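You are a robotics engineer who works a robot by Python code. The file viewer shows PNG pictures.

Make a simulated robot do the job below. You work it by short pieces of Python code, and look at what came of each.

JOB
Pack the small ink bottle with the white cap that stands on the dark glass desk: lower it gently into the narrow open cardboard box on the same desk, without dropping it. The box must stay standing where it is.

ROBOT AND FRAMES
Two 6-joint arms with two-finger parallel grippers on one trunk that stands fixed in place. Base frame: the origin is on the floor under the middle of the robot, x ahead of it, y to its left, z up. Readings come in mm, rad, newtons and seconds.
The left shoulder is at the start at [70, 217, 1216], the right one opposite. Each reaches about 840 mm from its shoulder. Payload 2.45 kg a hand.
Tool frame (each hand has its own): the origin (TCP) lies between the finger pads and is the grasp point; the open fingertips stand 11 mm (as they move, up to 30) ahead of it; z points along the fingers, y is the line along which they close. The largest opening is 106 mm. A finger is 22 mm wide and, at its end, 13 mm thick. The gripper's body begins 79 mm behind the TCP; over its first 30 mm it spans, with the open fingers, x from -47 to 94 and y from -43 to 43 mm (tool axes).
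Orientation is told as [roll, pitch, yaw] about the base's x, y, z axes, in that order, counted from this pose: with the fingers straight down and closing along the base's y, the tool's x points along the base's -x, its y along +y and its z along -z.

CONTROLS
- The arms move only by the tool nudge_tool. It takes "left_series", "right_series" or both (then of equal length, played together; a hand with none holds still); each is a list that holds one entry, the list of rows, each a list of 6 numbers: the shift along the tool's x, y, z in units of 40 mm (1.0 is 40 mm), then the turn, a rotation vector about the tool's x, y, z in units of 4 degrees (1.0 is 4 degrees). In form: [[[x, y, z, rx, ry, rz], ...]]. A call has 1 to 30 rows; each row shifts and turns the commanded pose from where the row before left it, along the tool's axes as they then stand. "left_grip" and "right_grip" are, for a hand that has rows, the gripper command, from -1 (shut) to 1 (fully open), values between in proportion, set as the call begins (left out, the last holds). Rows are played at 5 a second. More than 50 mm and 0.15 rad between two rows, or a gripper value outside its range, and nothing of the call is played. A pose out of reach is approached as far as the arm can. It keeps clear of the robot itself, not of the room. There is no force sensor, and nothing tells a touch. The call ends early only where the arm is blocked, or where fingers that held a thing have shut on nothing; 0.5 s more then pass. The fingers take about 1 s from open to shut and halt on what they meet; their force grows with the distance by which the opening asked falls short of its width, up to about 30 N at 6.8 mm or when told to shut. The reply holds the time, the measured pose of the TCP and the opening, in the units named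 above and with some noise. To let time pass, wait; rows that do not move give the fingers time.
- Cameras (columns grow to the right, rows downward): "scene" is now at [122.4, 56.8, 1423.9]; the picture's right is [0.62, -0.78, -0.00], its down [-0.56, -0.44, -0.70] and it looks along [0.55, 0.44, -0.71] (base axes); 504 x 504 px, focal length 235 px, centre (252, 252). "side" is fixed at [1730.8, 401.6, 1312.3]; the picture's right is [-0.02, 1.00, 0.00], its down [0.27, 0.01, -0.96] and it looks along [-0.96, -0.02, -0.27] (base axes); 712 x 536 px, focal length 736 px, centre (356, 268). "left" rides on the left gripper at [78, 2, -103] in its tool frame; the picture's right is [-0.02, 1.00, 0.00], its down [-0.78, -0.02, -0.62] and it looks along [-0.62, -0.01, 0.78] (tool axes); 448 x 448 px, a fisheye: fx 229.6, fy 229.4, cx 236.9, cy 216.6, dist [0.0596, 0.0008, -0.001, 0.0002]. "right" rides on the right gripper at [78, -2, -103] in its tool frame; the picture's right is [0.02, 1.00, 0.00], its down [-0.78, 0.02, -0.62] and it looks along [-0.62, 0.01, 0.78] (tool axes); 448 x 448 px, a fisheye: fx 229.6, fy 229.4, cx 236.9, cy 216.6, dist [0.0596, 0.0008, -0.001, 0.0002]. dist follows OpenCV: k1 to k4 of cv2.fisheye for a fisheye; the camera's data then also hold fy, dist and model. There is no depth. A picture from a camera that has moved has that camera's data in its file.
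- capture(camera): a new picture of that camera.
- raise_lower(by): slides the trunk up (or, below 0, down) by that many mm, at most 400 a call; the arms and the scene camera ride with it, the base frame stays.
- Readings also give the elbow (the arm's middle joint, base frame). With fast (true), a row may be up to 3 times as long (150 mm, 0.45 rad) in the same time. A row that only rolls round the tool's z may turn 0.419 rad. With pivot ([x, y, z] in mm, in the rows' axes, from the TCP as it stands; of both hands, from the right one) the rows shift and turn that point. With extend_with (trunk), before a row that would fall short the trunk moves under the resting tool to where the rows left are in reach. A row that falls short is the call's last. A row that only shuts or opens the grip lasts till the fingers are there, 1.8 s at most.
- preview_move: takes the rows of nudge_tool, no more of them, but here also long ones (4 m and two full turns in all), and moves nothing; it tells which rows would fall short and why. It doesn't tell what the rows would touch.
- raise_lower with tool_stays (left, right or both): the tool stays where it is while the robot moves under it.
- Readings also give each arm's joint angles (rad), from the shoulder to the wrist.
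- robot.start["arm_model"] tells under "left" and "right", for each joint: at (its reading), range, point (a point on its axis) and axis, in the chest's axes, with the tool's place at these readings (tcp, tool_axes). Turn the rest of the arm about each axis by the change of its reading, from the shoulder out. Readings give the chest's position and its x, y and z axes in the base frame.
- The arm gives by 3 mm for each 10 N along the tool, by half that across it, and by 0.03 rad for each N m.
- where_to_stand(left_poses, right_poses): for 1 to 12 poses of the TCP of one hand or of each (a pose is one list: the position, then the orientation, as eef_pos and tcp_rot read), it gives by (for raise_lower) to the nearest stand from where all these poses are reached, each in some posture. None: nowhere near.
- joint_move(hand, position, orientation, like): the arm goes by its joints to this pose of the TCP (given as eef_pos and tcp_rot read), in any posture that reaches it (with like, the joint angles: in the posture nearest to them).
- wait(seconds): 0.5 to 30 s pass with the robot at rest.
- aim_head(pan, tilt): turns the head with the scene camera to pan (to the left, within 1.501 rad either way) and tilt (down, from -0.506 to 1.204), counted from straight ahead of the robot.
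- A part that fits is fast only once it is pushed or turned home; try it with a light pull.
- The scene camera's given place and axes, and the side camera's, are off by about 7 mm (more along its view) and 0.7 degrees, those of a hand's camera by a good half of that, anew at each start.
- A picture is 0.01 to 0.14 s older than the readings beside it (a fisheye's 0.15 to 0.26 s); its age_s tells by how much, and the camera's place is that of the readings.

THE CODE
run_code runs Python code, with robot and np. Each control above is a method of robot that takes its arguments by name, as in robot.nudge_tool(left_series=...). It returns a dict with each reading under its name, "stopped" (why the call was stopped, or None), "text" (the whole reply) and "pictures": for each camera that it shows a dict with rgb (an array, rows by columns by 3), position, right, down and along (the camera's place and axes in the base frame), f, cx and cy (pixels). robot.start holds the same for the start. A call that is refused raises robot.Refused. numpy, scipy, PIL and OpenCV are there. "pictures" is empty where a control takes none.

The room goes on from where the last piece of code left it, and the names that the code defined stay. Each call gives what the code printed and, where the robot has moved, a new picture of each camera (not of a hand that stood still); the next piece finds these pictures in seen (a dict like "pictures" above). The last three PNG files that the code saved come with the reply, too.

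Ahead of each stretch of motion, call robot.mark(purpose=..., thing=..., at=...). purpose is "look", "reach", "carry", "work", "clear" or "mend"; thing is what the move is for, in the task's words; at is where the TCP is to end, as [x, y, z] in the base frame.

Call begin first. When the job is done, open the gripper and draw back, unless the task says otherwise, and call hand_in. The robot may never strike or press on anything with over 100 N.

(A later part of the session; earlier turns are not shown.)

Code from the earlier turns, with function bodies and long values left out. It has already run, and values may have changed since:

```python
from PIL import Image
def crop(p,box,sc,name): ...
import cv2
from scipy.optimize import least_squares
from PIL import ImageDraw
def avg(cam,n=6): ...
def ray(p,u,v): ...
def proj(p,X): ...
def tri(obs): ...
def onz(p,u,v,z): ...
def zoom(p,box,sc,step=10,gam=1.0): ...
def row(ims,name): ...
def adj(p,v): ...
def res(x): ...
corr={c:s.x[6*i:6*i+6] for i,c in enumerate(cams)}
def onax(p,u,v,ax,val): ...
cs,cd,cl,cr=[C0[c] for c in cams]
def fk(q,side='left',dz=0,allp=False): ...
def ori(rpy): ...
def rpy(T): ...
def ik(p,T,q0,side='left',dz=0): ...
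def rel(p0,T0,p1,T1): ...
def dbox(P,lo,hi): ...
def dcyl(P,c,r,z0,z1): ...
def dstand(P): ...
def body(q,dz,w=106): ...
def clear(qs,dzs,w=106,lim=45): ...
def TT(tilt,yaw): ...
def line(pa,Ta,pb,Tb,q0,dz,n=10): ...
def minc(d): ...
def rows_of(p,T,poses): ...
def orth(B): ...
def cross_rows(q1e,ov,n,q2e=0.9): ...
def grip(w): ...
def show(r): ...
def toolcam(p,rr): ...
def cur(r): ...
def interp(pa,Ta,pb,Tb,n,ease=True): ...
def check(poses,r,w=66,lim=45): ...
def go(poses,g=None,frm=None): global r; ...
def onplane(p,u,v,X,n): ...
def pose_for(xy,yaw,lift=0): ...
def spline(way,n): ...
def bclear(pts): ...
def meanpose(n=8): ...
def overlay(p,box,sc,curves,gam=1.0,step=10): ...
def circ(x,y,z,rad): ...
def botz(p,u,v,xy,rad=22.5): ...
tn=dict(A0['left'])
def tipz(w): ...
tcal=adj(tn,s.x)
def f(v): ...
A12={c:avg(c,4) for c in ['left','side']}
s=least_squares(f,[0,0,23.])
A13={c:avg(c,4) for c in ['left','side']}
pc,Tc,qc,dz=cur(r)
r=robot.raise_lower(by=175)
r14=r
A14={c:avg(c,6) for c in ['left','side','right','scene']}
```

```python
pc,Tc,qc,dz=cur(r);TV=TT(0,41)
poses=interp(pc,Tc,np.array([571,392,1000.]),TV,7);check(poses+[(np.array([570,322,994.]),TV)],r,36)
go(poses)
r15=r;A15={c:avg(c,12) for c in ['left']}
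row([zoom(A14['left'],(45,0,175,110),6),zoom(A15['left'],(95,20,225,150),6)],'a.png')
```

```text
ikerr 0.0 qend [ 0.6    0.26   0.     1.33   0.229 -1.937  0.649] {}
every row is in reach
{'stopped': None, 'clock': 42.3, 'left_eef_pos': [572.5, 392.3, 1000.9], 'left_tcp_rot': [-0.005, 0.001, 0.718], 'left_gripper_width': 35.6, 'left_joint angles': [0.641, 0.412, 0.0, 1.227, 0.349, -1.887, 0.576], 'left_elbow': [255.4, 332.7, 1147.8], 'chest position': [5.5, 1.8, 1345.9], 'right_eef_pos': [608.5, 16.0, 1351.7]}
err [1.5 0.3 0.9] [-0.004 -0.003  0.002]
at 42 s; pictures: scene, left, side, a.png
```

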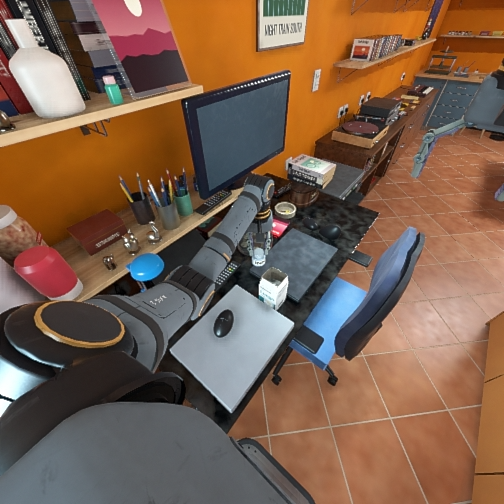

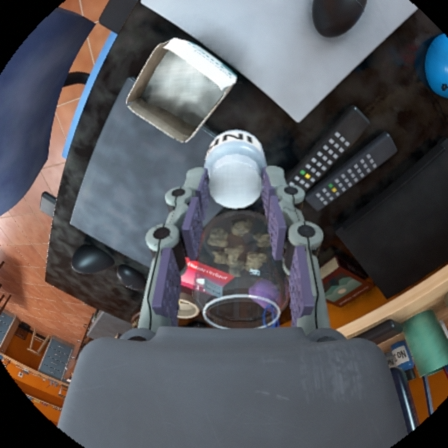

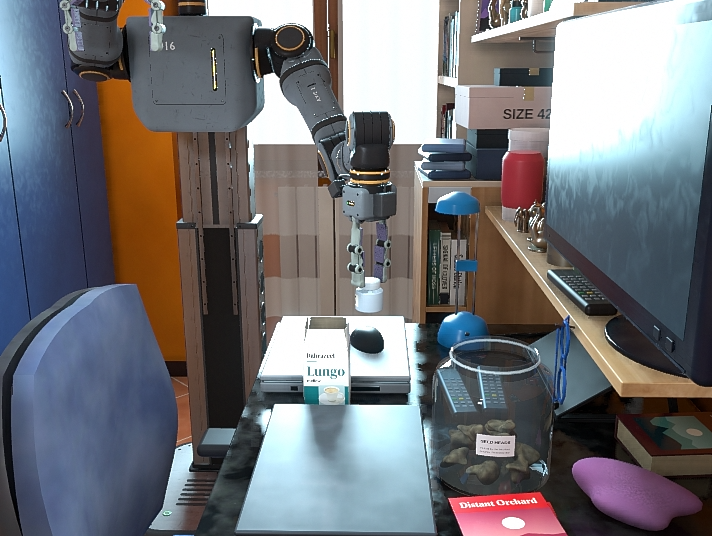

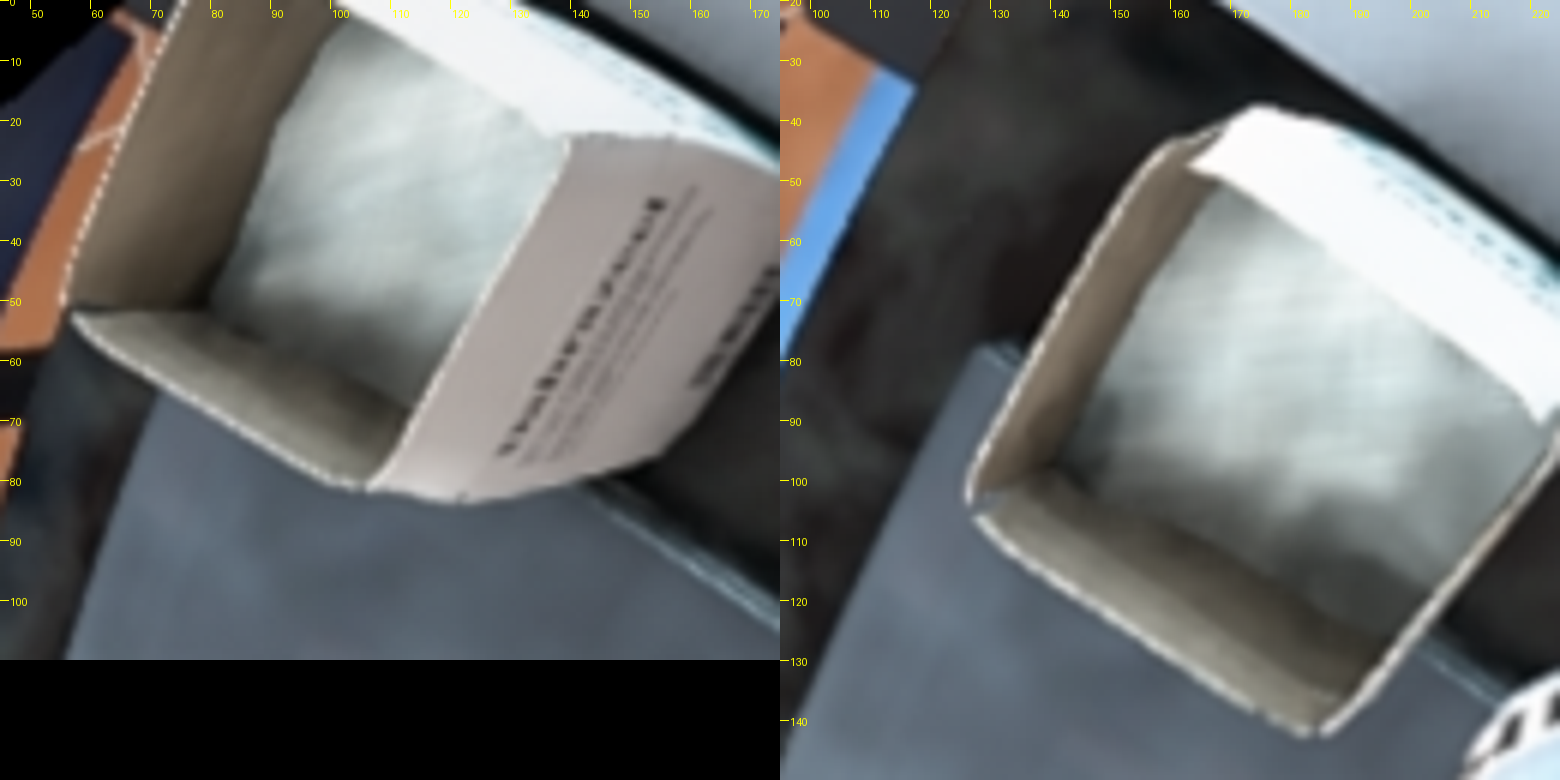

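```python
from scipy.ndimage import map_coordinates,gaussian_filter
def handcam(rr,p):
    P,T=cur(rr)[:2];q=dict(p)
    P2=p['position']-T@tn['position'];P=(P+P2)/2
    q['position']=P+T@tcal['position'];q['tcp']=P
    for k in ['right','down','along']:q[k]=T@tcal[k]
    return q
h14=handcam(r14,A14['left']);h15=handcam(r15,A15['left'])
for n,a,b in [('y- flap x+ end',(55.5,50.5),(126.3,103.3)),('x+ flap y- end',(57,52),(127.8,105.5)),('++',(105,81.3),(184.5,142.5)),('x- flap y+ end',(136,22),(221.7,90.3)),('pad corner',(79.5,50.5),(141,96)),('slap',(248.3,74.3),(298,123)),('r1',(267.8,136.2),(307.5,174))]:
    print(n,*tri([(h14,*a),(h15,*b)]))
def ortho(p,z,x0=525,x1=615,y0=278,y1=368,st=0.5):
    X,Y=np.meshgrid(np.arange(x0,x1,st),np.arange(y0,y1,st),indexing='ij');uv=proj(p,np.stack([X,Y,np.full_like(X,z)],-1))-0.5
    return np.stack([map_coordinates(p['rgb'][...,c],[uv[...,1],uv[...,0]],order=3) for c in range(3)],-1)
def hp(a): g=np.log(a.mean(-1).clip(1));return gaussian_filter(g,1.2)-gaussian_filter(g,5)
def sweep(pa,pb,cent,zs=np.arange(805,870,1.)):
    sc=[]
    for z in zs:
        a,b=hp(ortho(pa,z)),hp(ortho(pb,z));rw=[]
        for x,y in cent:
            i,j=int((x-525)*2),int((y-278)*2);rw.append(np.corrcoef(a[i-18:i+18,j-18:j+18].ravel(),b[i-18:i+18,j-18:j+18].ravel())[0,1])
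        sc.append(rw)
    sc=np.array(sc)
    for k,c in enumerate(cent):print(c,zs[sc[:,k].argmax()],sc[:,k].max().round(2))
sweep(h14,h15,[(x,y) for x in(558,570,582) for y in(303,312,322)])
ims=[]
for p in(h14,h15):
    ims.append(Image.fromarray((128+hp(ortho(p,836))*4000).clip(0,255).astype(np.uint8)).resize((720,720),Image.BICUBIC))
row(ims,'a.png')
row([Image.fromarray(ortho(p,903,st=.125).clip(0,255).astype(np.uint8)) for p in(h14,h15)],'b.png')
```

```text
y- flap x+ end [602.8 286.4 896.7] [array([-0.3,  0.4]), array([ 0.3, -0.4])]
x+ flap y- end [603.6 288.8 896.8] [array([-0.4,  0.6]), array([ 0.5, -0.5])]
++ [601.4 352.9 900.1] [array([-0.1,  0.1]), array([ 0.1, -0.1])]
x- flap y+ end [541.9 350.8 898.2] [array([-0.5,  0.7]), array([ 0.6, -0.6])]
pad corner [607.  283.6 847.6] [array([-0.3,  0.4]), array([ 0.3, -0.3])]
slap [524.4 467.  775. ] [array([-0.,  0.]), array([ 0., -0.])]
r1 [577.4 556.9 750.1] [array([ 0.6, -0.6]), array([-0.5,  0.5])]
(558, 303) 844.0 0.46
(558, 312) 867.0 0.28
(558, 322) 867.0 0.28
(570, 303) 837.0 0.36
(570, 312) 865.0 0.28
(570, 322) 864.0 0.47
(582, 303) 847.0 0.57
(582, 312) 840.0 0.69
(582, 322) 840.0 0.66
at 42 s; pictures: a.png, b.png
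```

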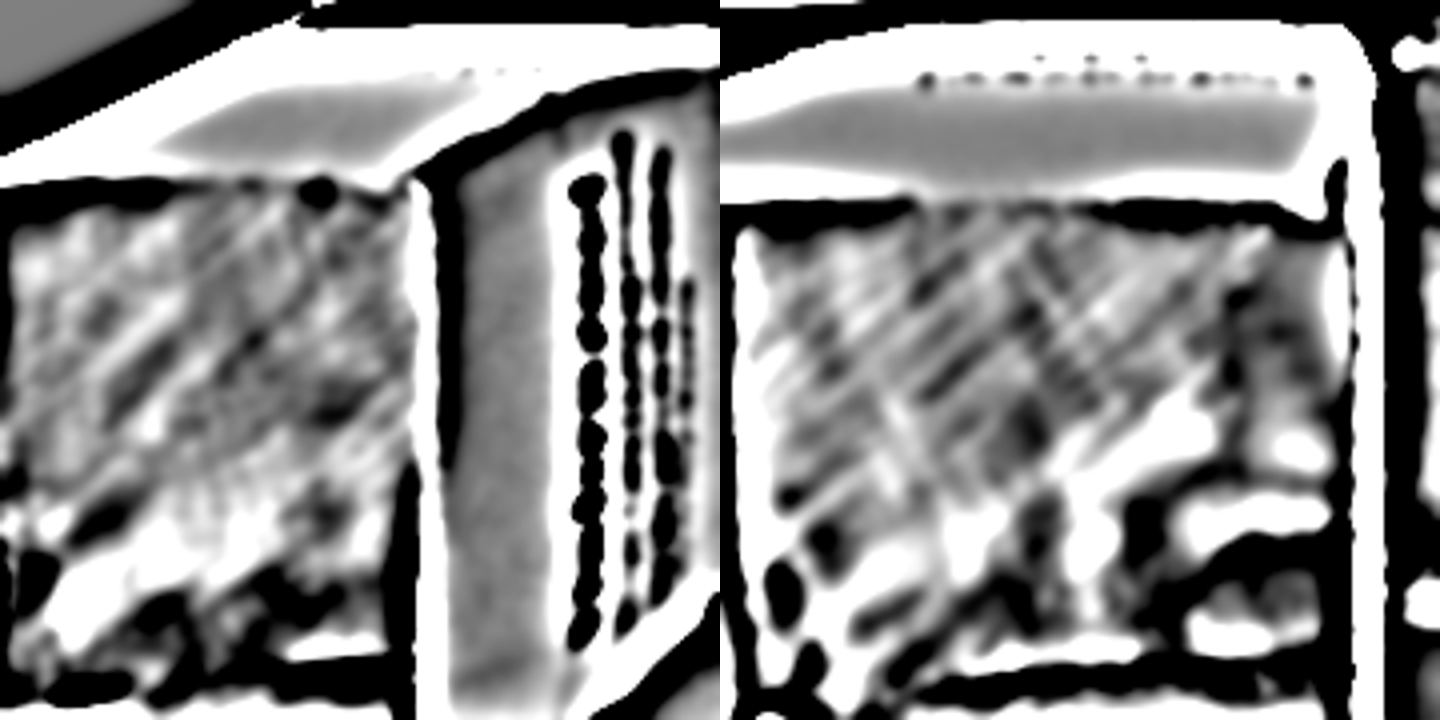

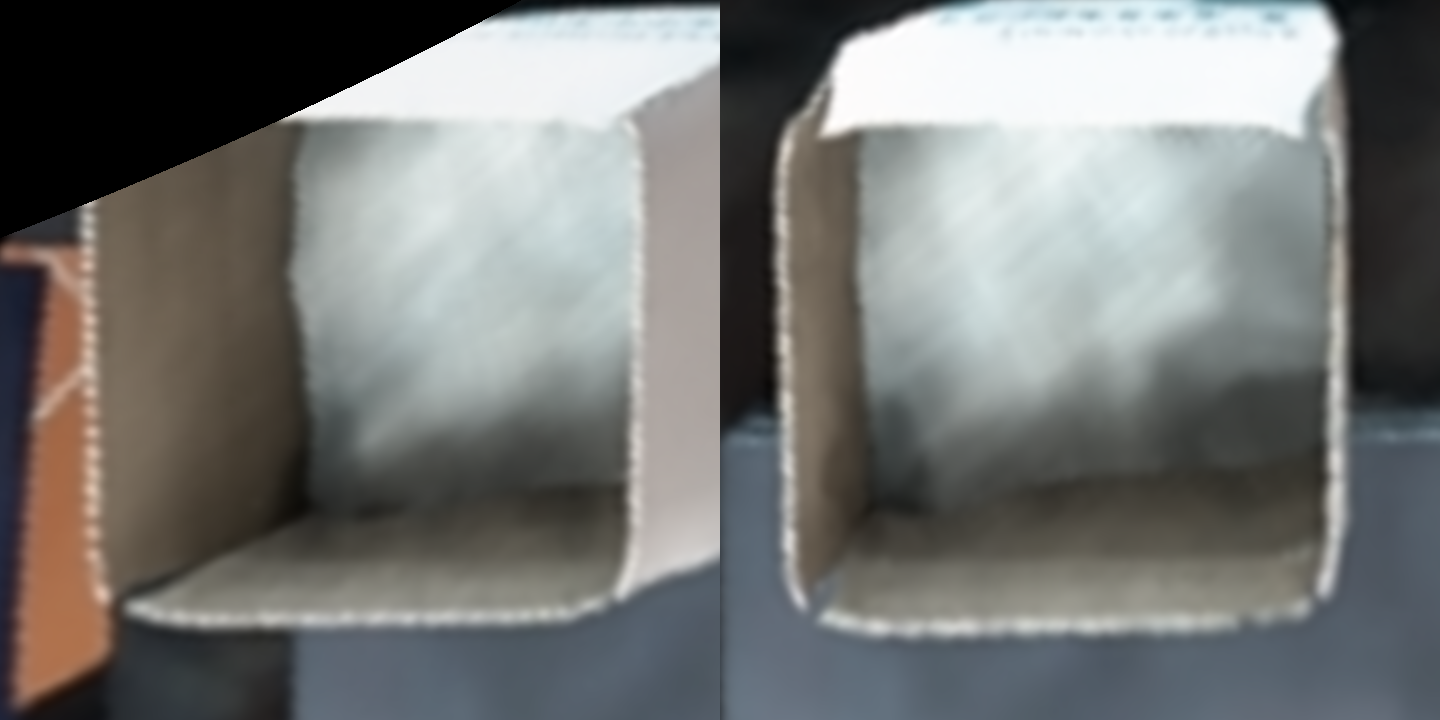

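```python
pc,Tc,qc,dz=cur(r);TV=TT(0,40)
go(interp(pc,Tc,np.array([572,322,991.]),TV,6))
r16=r;A16={c:avg(c,12) for c in ['left','side','right','scene']};h16=handcam(r16,A16['left'])
row([zoom(A16['left'],(165,65,315,215),6),zoom(A16['side'],(290,230,370,350),7,gam=2)],'a.png')
row([Image.fromarray(ortho(p,903,st=.125).clip(0,255).astype(np.uint8)) for p in(h15,h16)],'b.png')
row([zoom(A16['right'],(330,55,410,125),10),zoom(A16['scene'],(250,240,310,310),10)],'c.png')
```

```text
{'stopped': None, 'clock': 44.0, 'left_eef_pos': [570.4, 321.7, 991.5], 'left_tcp_rot': [-0.004, 0.003, 0.694], 'left_gripper_width': 35.6, 'left_joint angles': [0.595, 0.26, 0.0, 1.326, 0.232, -1.927, 0.63], 'left_elbow': [255.9, 296.9, 1124.7], 'chest position': [6.1, 0.5, 1347.3], 'right_eef_pos': [607.5, 15.7, 1350.6]}
err [-1.6 -0.3  0.5] [-0.005 -0.    -0.004]
at 44 s; pictures: scene, left, side, a.png, b.png, c.png
```

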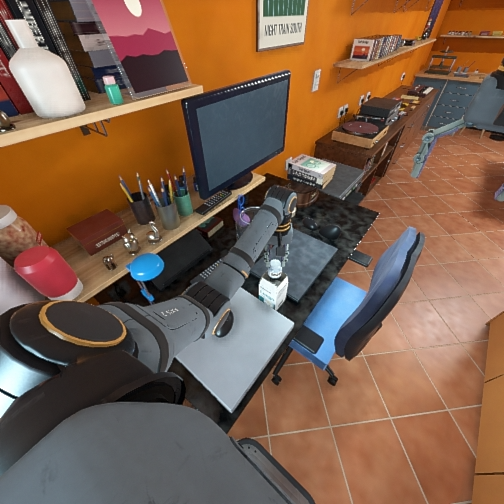

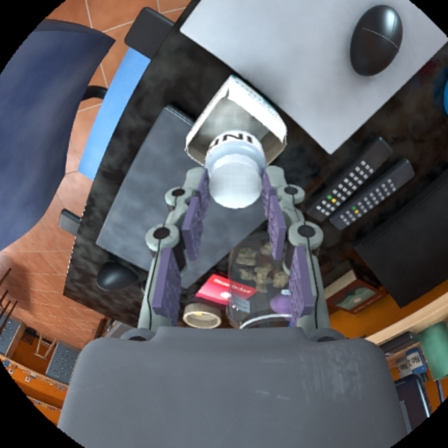

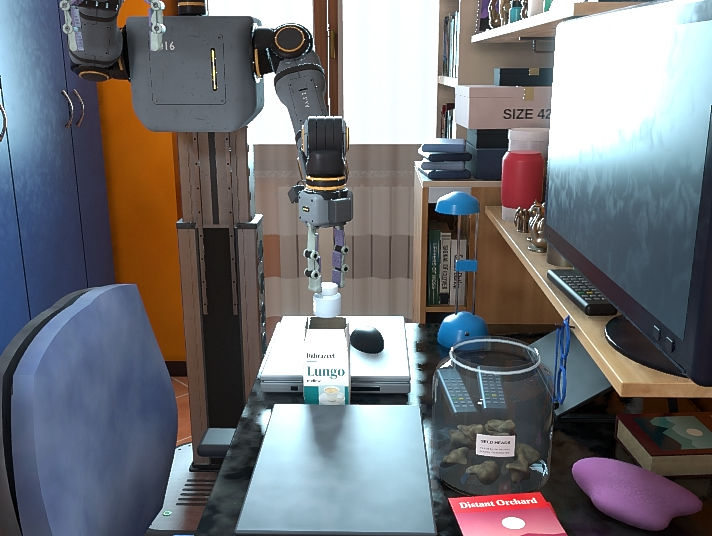

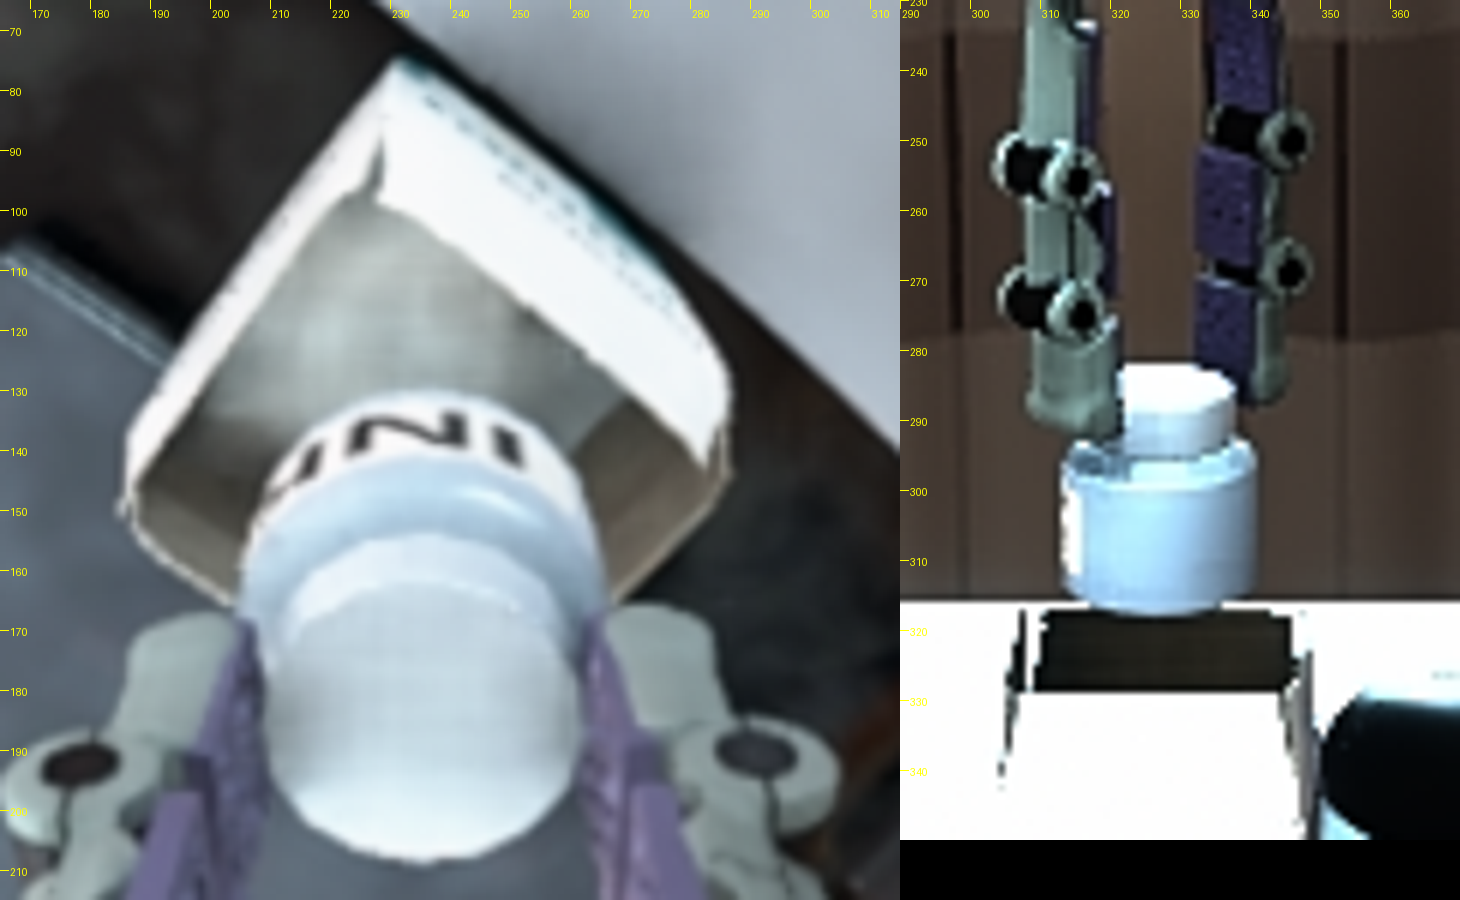

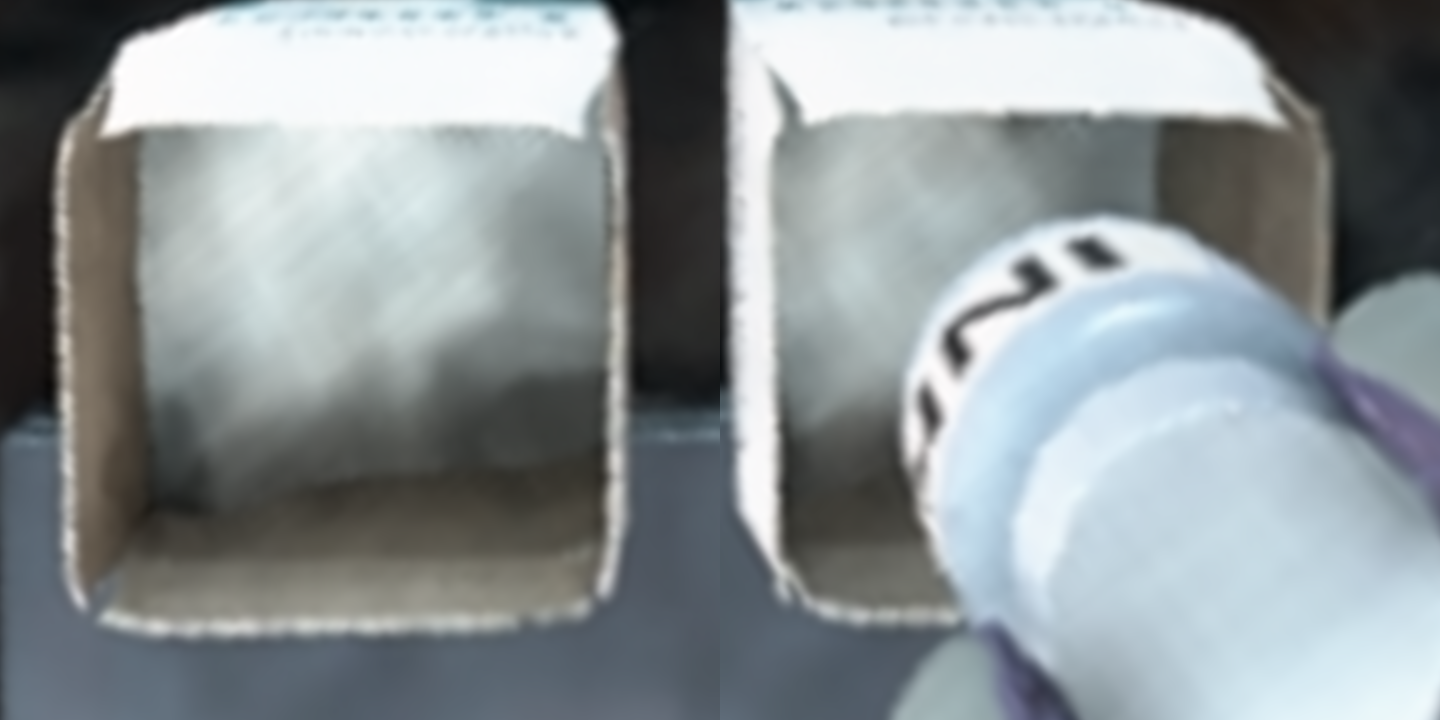

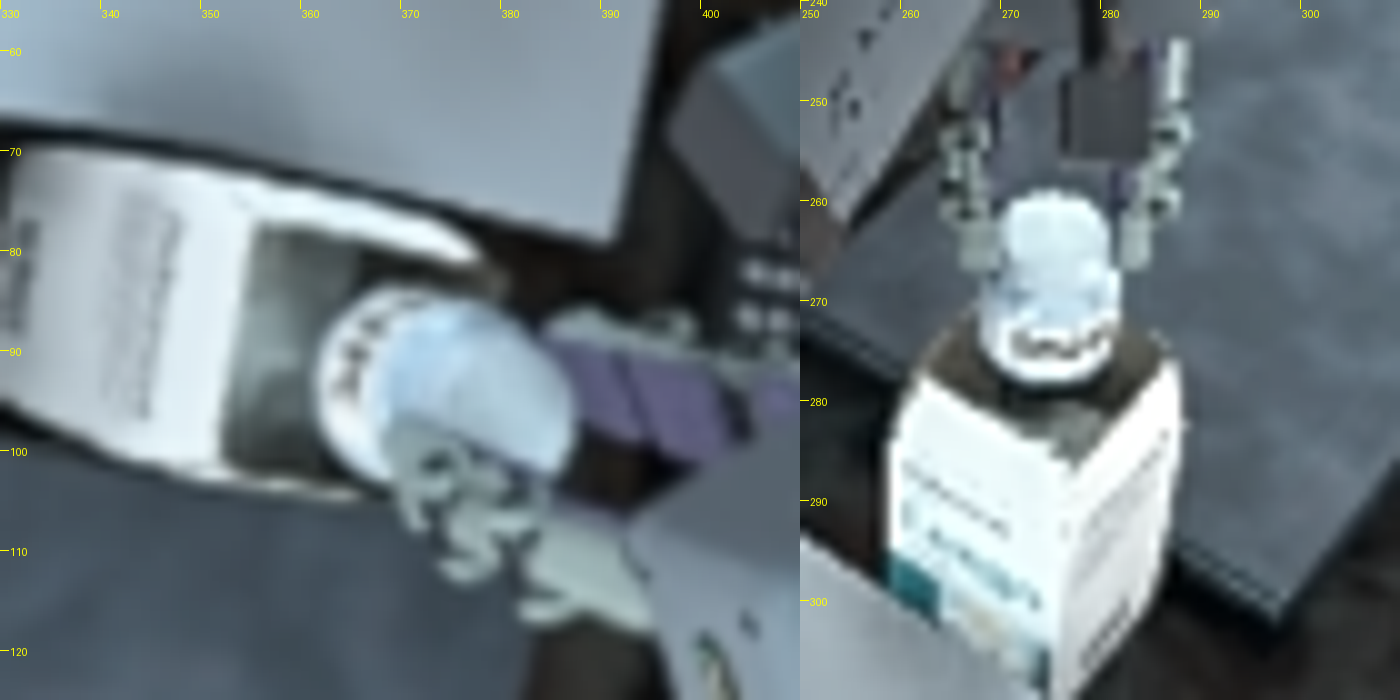

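```python
cr16=adj(A16['right'],corr['right'])
print('right: cap',onz(cr16,380,96.3,969),'rim',np.mean([onz(cr16,*uv,904) for uv in [(355,77),(379.5,82),(375,105.5),(351.5,102)]],0))
# refine h14,h15 against h16 with features on the desk things
sift=cv2.SIFT_create(contrastThreshold=0.02)
def feats(p):
    g=cv2.resize((255*(p['rgb'].mean(-1)/255)**.7).astype(np.uint8),None,fx=3,fy=3,interpolation=cv2.INTER_CUBIC)
    m=np.ones_like(g)*255;m[320*3:]=0;m[160*3:,135*3:335*3]=0;m[125*3:,200*3:270*3]=0
    k,d=sift.detectAndCompute(g,m);return (np.array([x.pt for x in k])+.5)/3,d
H=[h14,h15,h16];F=[feats(p) for p in H];bf=cv2.BFMatcher()
def mt_(i,j): return {m.queryIdx:m.trainIdx for m,n in bf.knnMatch(F[i][1],F[j][1],2) if m.distance<.75*n.distance}
a,b=mt_(1,0),mt_(1,2);tr=[]
for k in a:
    if k in b:
        o=[F[0][0][a[k]],F[1][0][k],F[2][0][b[k]]];X,e=tri([(p,*uv) for p,uv in zip(H,o)])
        if np.abs(e).max()<2.5 and 600<X[2]<1100: tr.append((o,X))
print(len(tr))
known=[([(248.3,74.3),(298,123),(330.7,154.7)],786.)]
dl=[i for i,(o,X) in enumerate(tr) if 630<X[0]<950 and 260<X[1]<465 and X[2]<800];rm=[i for i,(o,X) in enumerate(tr) if 480<X[0]<620 and 530<X[1]<640 and X[2]<800]
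print('dlap z',np.median([tr[i][1][2] for i in dl]) if dl else None,len(dl),'rem z',np.median([tr[i][1][2] for i in rm]),len(rm))
def res(v):
    C=[adj(h14,v[:6]),adj(h15,v[6:]),h16];out=[v[:3]/1.5,v[3:6]/.005,v[6:9]/1.5,v[9:]/.005];Z=[]
    for o,_ in tr:
        A=np.zeros((3,3));bb=np.zeros(3)
        for p,uv in zip(C,o): d=ray(p,*uv);Mm=np.eye(3)-np.outer(d,d);A+=Mm;bb+=Mm@p['position']
        X=np.linalg.solve(A,bb);Z.append(X[2]);out+=[(proj(p,X)-uv)/.4 for p,uv in zip(C,o)]
    out.append([(np.mean(np.array(Z)[rm])-770)/.5]);return np.concatenate(out)
s=least_squares(res,np.zeros(12),loss='soft_l1',x_scale=[1,1,1,.003,.003,.003]*2);print(s.x)
g14,g15=adj(h14,s.x[:6]),adj(h15,s.x[6:])
print('rim',tri([(g14,136,22),(g15,221.7,90.3),(h16,282.7,143)]),tri([(g15,163,47.5),(h16,227.7,98.3)]),tri([(g14,105,81.3),(g15,184.5,142.5)]))
print('pad corner',tri([(g14,79.5,50.5),(g15,141,96)]))
sweep(g14,g15,[(562,303),(570,303),(570,312),(582,303),(582,312),(582,320)],np.arange(825,862,1.))
print();sweep(g15,h16,[(570,310),(575,318),(570,325),(568,335),(582,310)],np.arange(820,862,1.))
for uv in [(100,4),(91,20),(85,37),(80,50)]:print('y- wall',onax(g14,*uv,1,283))
for uv in [(268.5,130.5),(263,135),(259.5,139)]:print('y+ wall',onax(h16,*uv,1,356.5))
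for uv in [(148,103),(162,108),(180,117),(197,127)]:print('x+ wall',onax(g15,*uv,0,607))
```

```text
right: cap [569.8 323.  969. ] rim [571.175 321.325 904.   ]
15
dlap z None 0 rem z 761.0 3
[-0.28  -3.26  -0.738 -0.003 -0.002  0.003 -0.527 -0.258 -0.259 -0.002 -0.    -0.006]
rim (array([541. , 349.3, 903. ]), [array([0.2, 0.2]), array([-0.1, -0.7]), array([-0. ,  0.5])]) (array([541.2, 288.8, 899.6]), [array([ 0.3, -0.3]), array([-0.3,  0.3])]) (array([599.1, 351.5, 905.2]), [array([ 0.2, -0.3]), array([-0.2,  0.3])])
pad corner (array([604.7, 283.7, 853.7]), [array([ 0.1, -0.2]), array([-0.2,  0.2])])
(562, 303) 842.0 0.5
(570, 303) 843.0 0.38
(570, 312) 842.0 0.29
(582, 303) 850.0 0.71
(582, 312) 843.0 0.81
(582, 320) 846.0 0.67

(570, 310) 839.0 0.25
(575, 318) 826.0 0.46
(570, 325) 820.0 0.01
(568, 335) 827.0 0.1
(582, 310) 845.0 0.3
y- wall [548.8 283.  858. ]
y- wall [567.9 283.  858.8]
y- wall [588.4 283.  854.1]
y- wall [604.7 283.  852.2]
y+ wall [553.1 356.5 820. ]
y+ wall [562.6 356.5 815.6]
y+ wall [569.3 356.5 816. ]
x+ wall [607.  294.3 852.8]
x+ wall [607.  309.  840.8]
x+ wall [607.  331.8 830.9]
x+ wall [607.  355.7 824.6]
at 44 s; pictures: none, as the robot has not moved
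```

```python
pc,Tc,qc,dz=cur(r)
tgt=np.array([pc[0]+0.6,pc[1]-2.1,936.5]);poses=interp(pc,Tc,tgt,Tc,8)
poses=[(np.r_[pc[:2]+(tgt-pc)[:2]*min(1,(i+1)/3),a[2]],B) for i,(a,B) in enumerate(poses)]
go(poses)
def look():
    A={c:avg(c,8) for c in ['left','side','right','scene']};hh=handcam(r,A['left']);P,T=cur(r)[:2];P=hh['tcp']
    row([zoom(A['left'],(145,85,325,245),5),zoom(A['side'],(290,270,370,370),8,gam=2)],'a.png')
    im=Image.fromarray(ortho(hh,902,st=.125).clip(0,255).astype(np.uint8));d=ImageDraw.Draw(im);w=r['left_gripper_width']/2
    for sg in(-1,1):
        pts=[P+T@[x,sg*y,P[2]-902] for x,y in[(-11,w),(11,w),(11,w+14),(-11,w+14),(-11,w)]];d.line([((q[1]-278)*8,(q[0]-525)*8) for q in pts],fill='red')
    row([im,zoom(A['right'],(335,60,400,120),8),zoom(A['scene'],(250,250,300,310),9)],'b.png');return A
r17=r;A17=look()
```

```text
{'stopped': None, 'clock': 46.0, 'left_eef_pos': [572.4, 319.1, 935.4], 'left_tcp_rot': [-0.004, 0.003, 0.694], 'left_gripper_width': 35.6, 'left_joint angles': [0.555, 0.236, 0.0, 1.222, 0.208, -1.78, 0.613], 'left_elbow': [247.4, 285.8, 1114.6], 'chest position': [6.1, 0.4, 1347.3], 'right_eef_pos': [607.5, 15.7, 1350.6]}
err [ 1.4 -0.5 -1.1] [0. 0. 0.]
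at 46 s; pictures: scene, left, side, a.png, b.png
```

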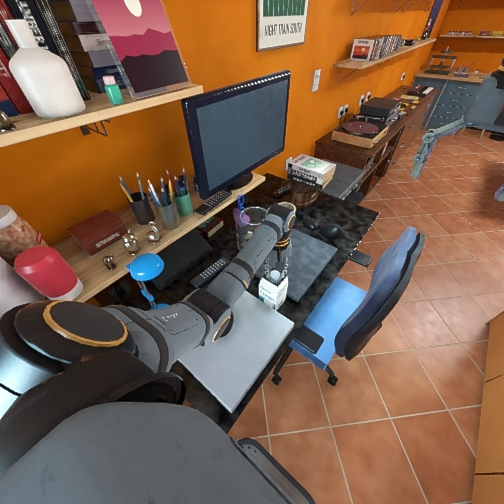

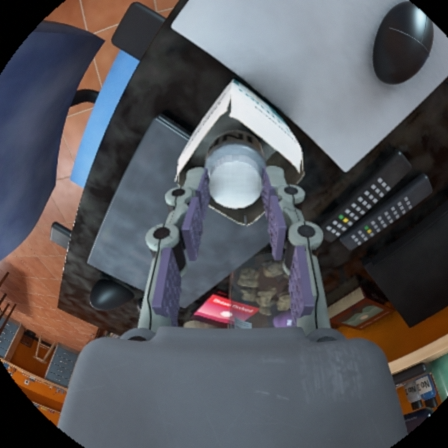

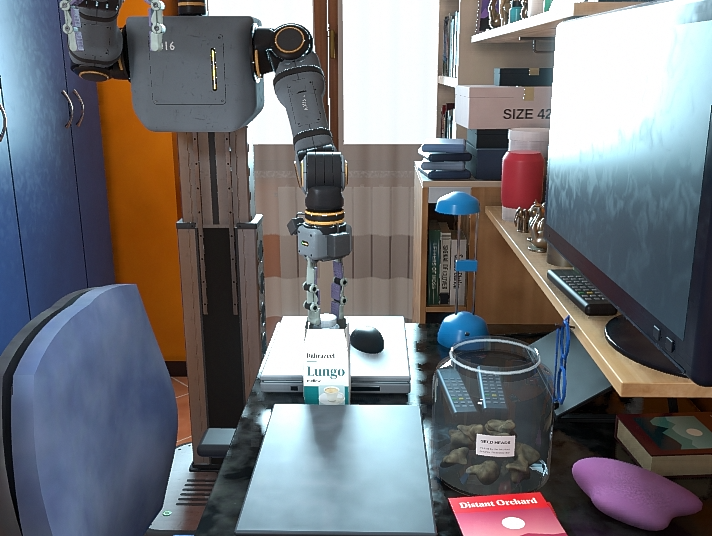

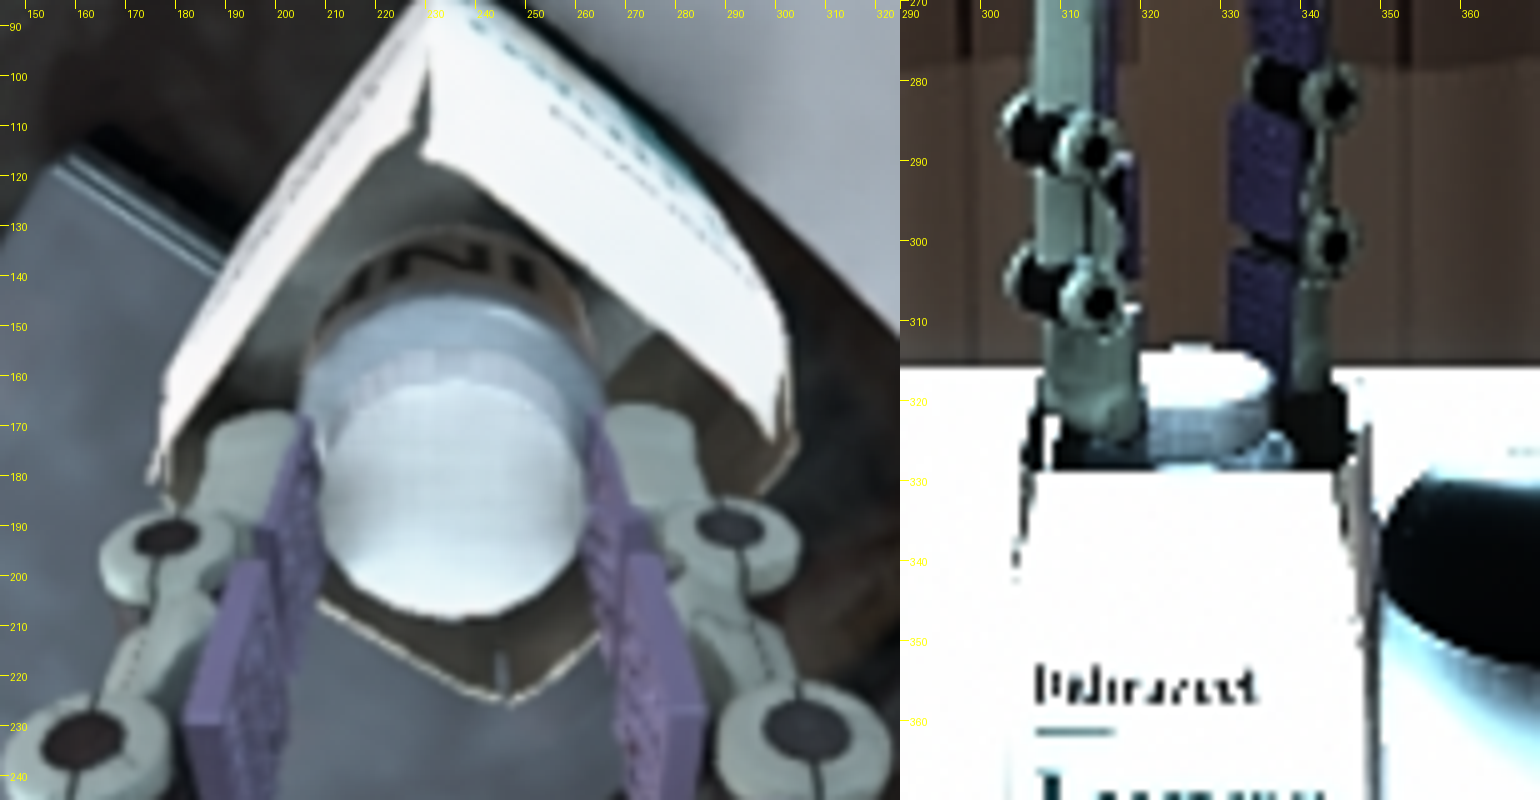

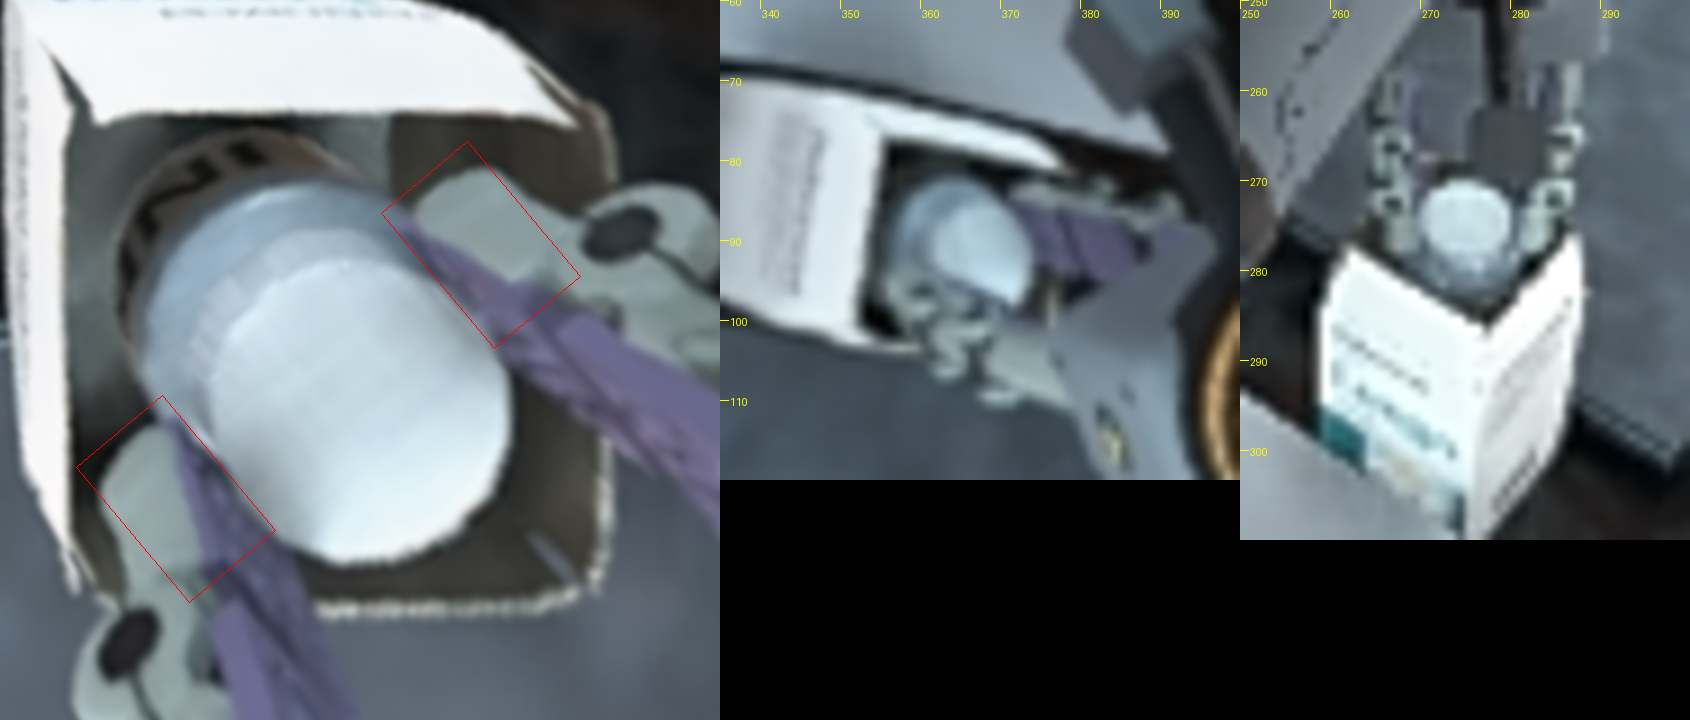

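```python
def shift(a,b,box):
    x0,y0,x1,y1=box;ga,gb=[gaussian_filter(p['rgb'].mean(-1),.7) for p in(a,b)];Y,X=np.mgrid[y0:y1,x0:x1].astype(float);t=ga[y0:y1,x0:x1]
    m=cv2.matchTemplate(gb[y0-14:y1+14,x0-6:x1+6].astype(np.float32),t.astype(np.float32),cv2.TM_CCOEFF_NORMED);j,i=np.unravel_index(m.argmax(),m.shape)
    return least_squares(lambda v:(map_coordinates(gb,[Y+v[1],X+v[0]],order=1)*v[2]+v[3]-t).ravel(),[i-6+.1,j-14+.1,1,0],loss='soft_l1',f_scale=5).x[:2]
def report(A,B,ra,rb):
    v=int(proj(cd,np.array(ra['left_eef_pos'])+[0,0,108])[1])
    print('reading dz',round(rb['left_eef_pos'][2]-ra['left_eef_pos'][2],1),'hand mm',shift(A['side'],B['side'],(306,v-14,346,v+10))*1.66,'box px',shift(A16['side'],B['side'],(306,352,346,400)),'bottle px',shift(A['left'],B['left'],(214,135,258,212)))
pc,Tc,qc,dz=cur(r)
go([(pc+[-0.8,1.2,-d],Tc) for d in (1.5,4.5,8,11.5,14)])
r18=r;A18=look();report(A17,A18,r17,r18)
```

```text
{'stopped': None, 'clock': 47.4, 'left_eef_pos': [571.2, 320.5, 923.2], 'left_tcp_rot': [-0.004, 0.003, 0.694], 'left_gripper_width': 35.6, 'left_joint angles': [0.546, 0.234, 0.0, 1.189, 0.206, -1.742, 0.607], 'left_elbow': [247.2, 286.0, 1115.9], 'chest position': [6.1, 0.5, 1347.3], 'right_eef_pos': [607.5, 15.7, 1350.6]}
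err [-0.4  0.2  1.8] [0. 0. 0.]
reading dz -12.2 hand mm [ 2.033 14.058] box px [-0. -0.] bottle px [-0.504  0.916]
at 47 s; pictures: scene, left, side, a.png, b.png
```

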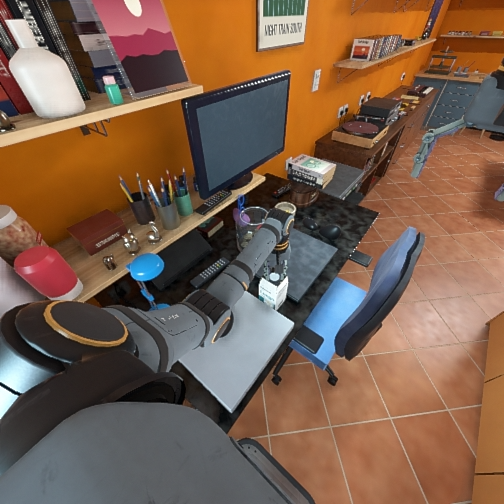

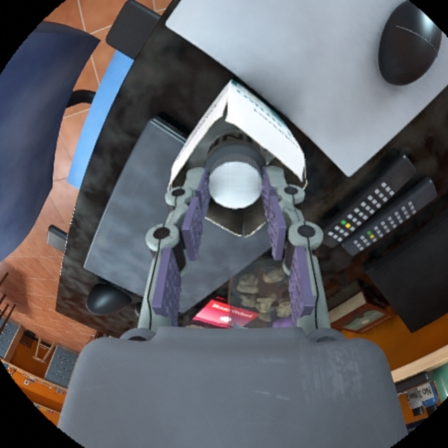

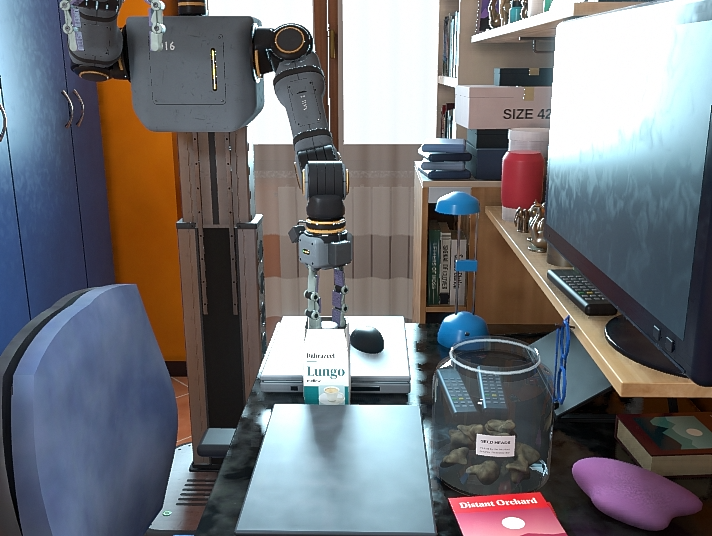

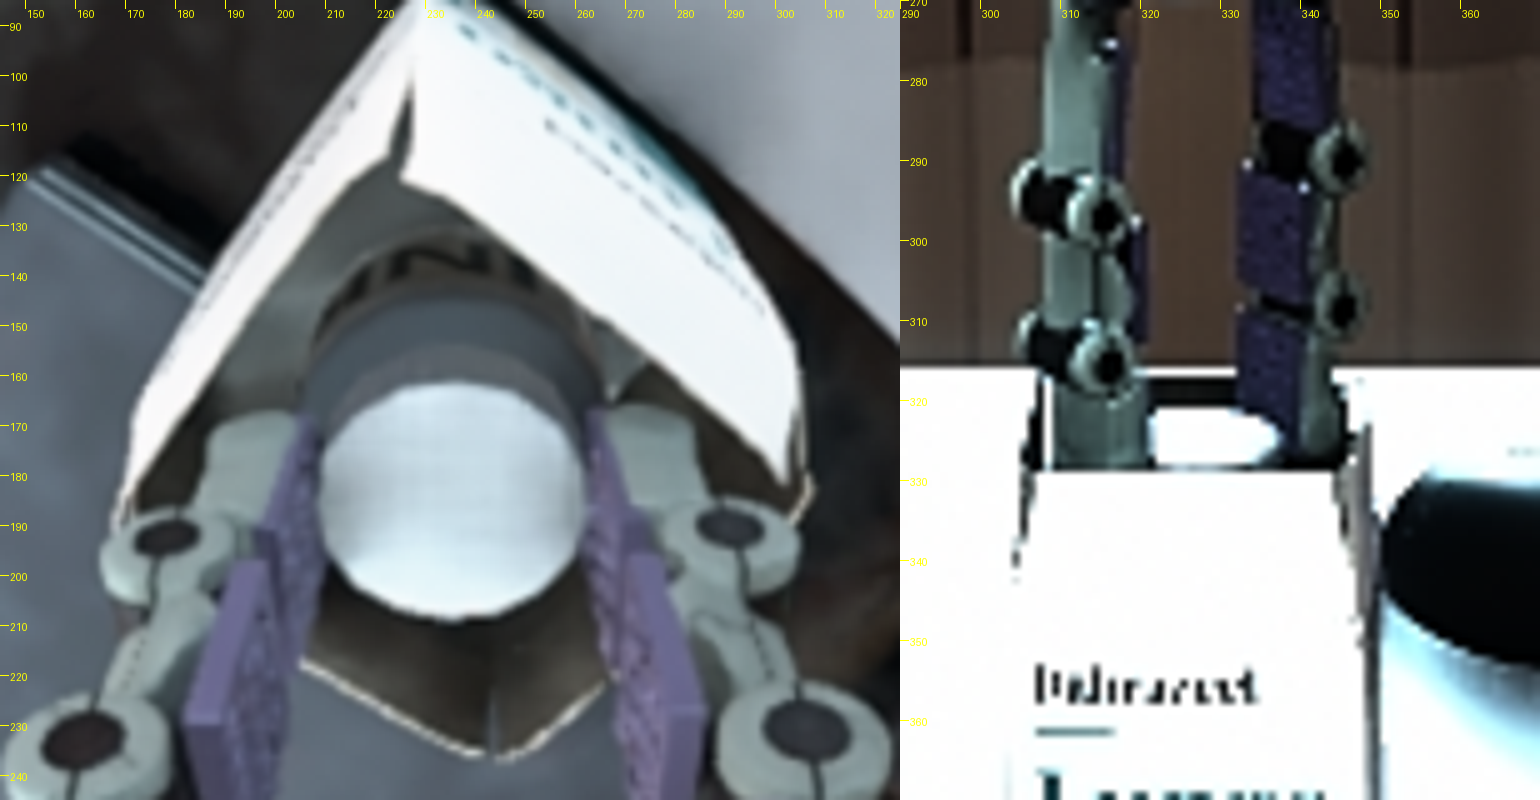

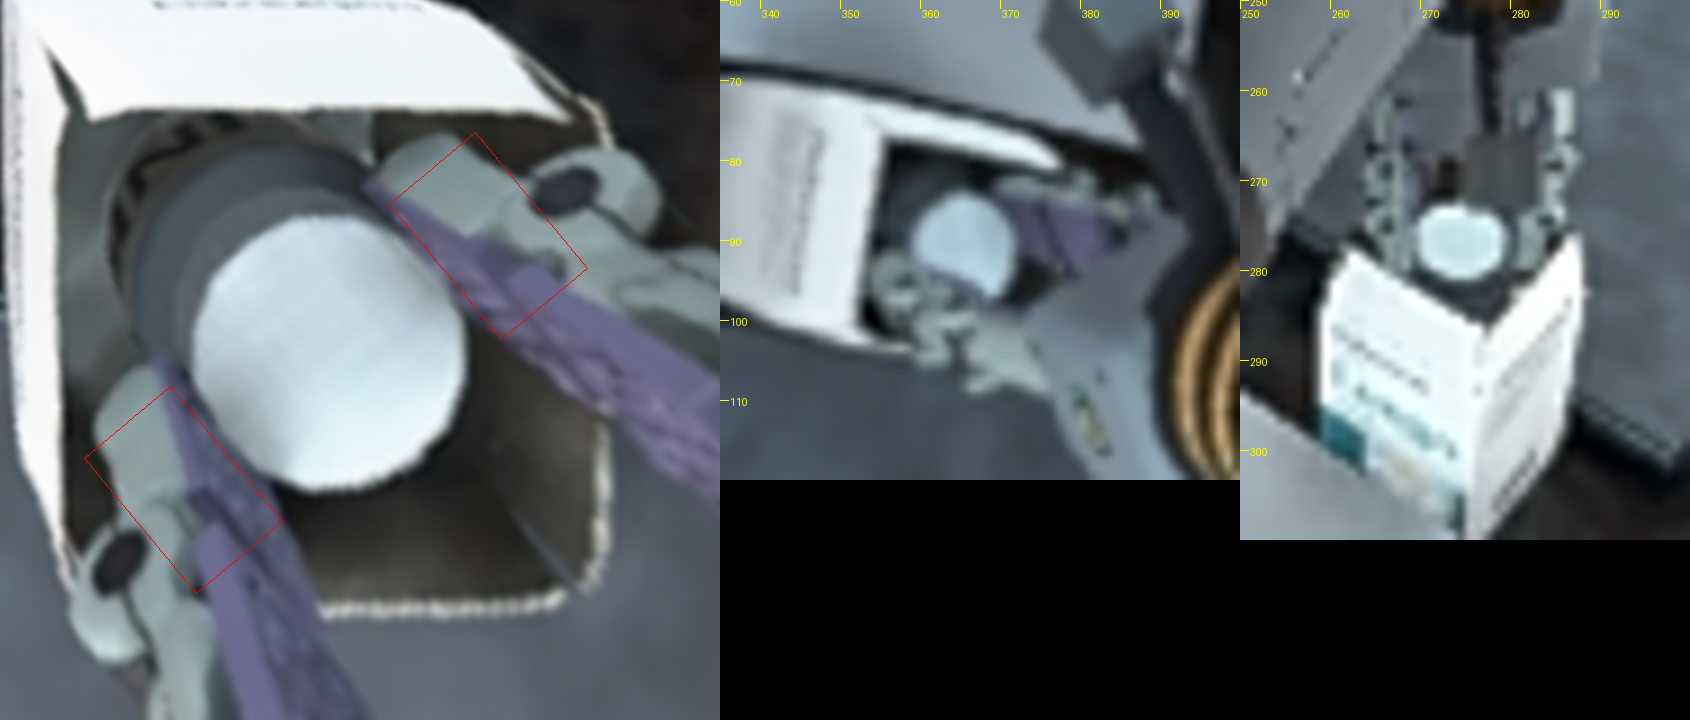

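```python
pc,Tc,qc,dz=cur(r)
go([(pc+[0,0,-d],Tc) for d in (2,4)])
r19=r;A19=look();report(A18,A19,r18,r19)
```

```text
{'stopped': None, 'clock': 48.2, 'left_eef_pos': [570.7, 320.5, 918.0], 'left_tcp_rot': [-0.004, 0.004, 0.694], 'left_gripper_width': 35.6, 'left_joint angles': [0.546, 0.232, 0.0, 1.178, 0.204, -1.73, 0.606], 'left_elbow': [249.5, 287.3, 1113.3], 'chest position': [6.0, 0.4, 1347.3], 'right_eef_pos': [607.4, 15.6, 1350.6]}
err [-0.5  0.  -1.2] [-0.001  0.001 -0.   ]
reading dz -5.2 hand mm [0.169 4.552] box px [ 0.    -0.001] bottle px [-0.237  0.252]
at 48 s; pictures: scene, left, side, a.png, b.png
```

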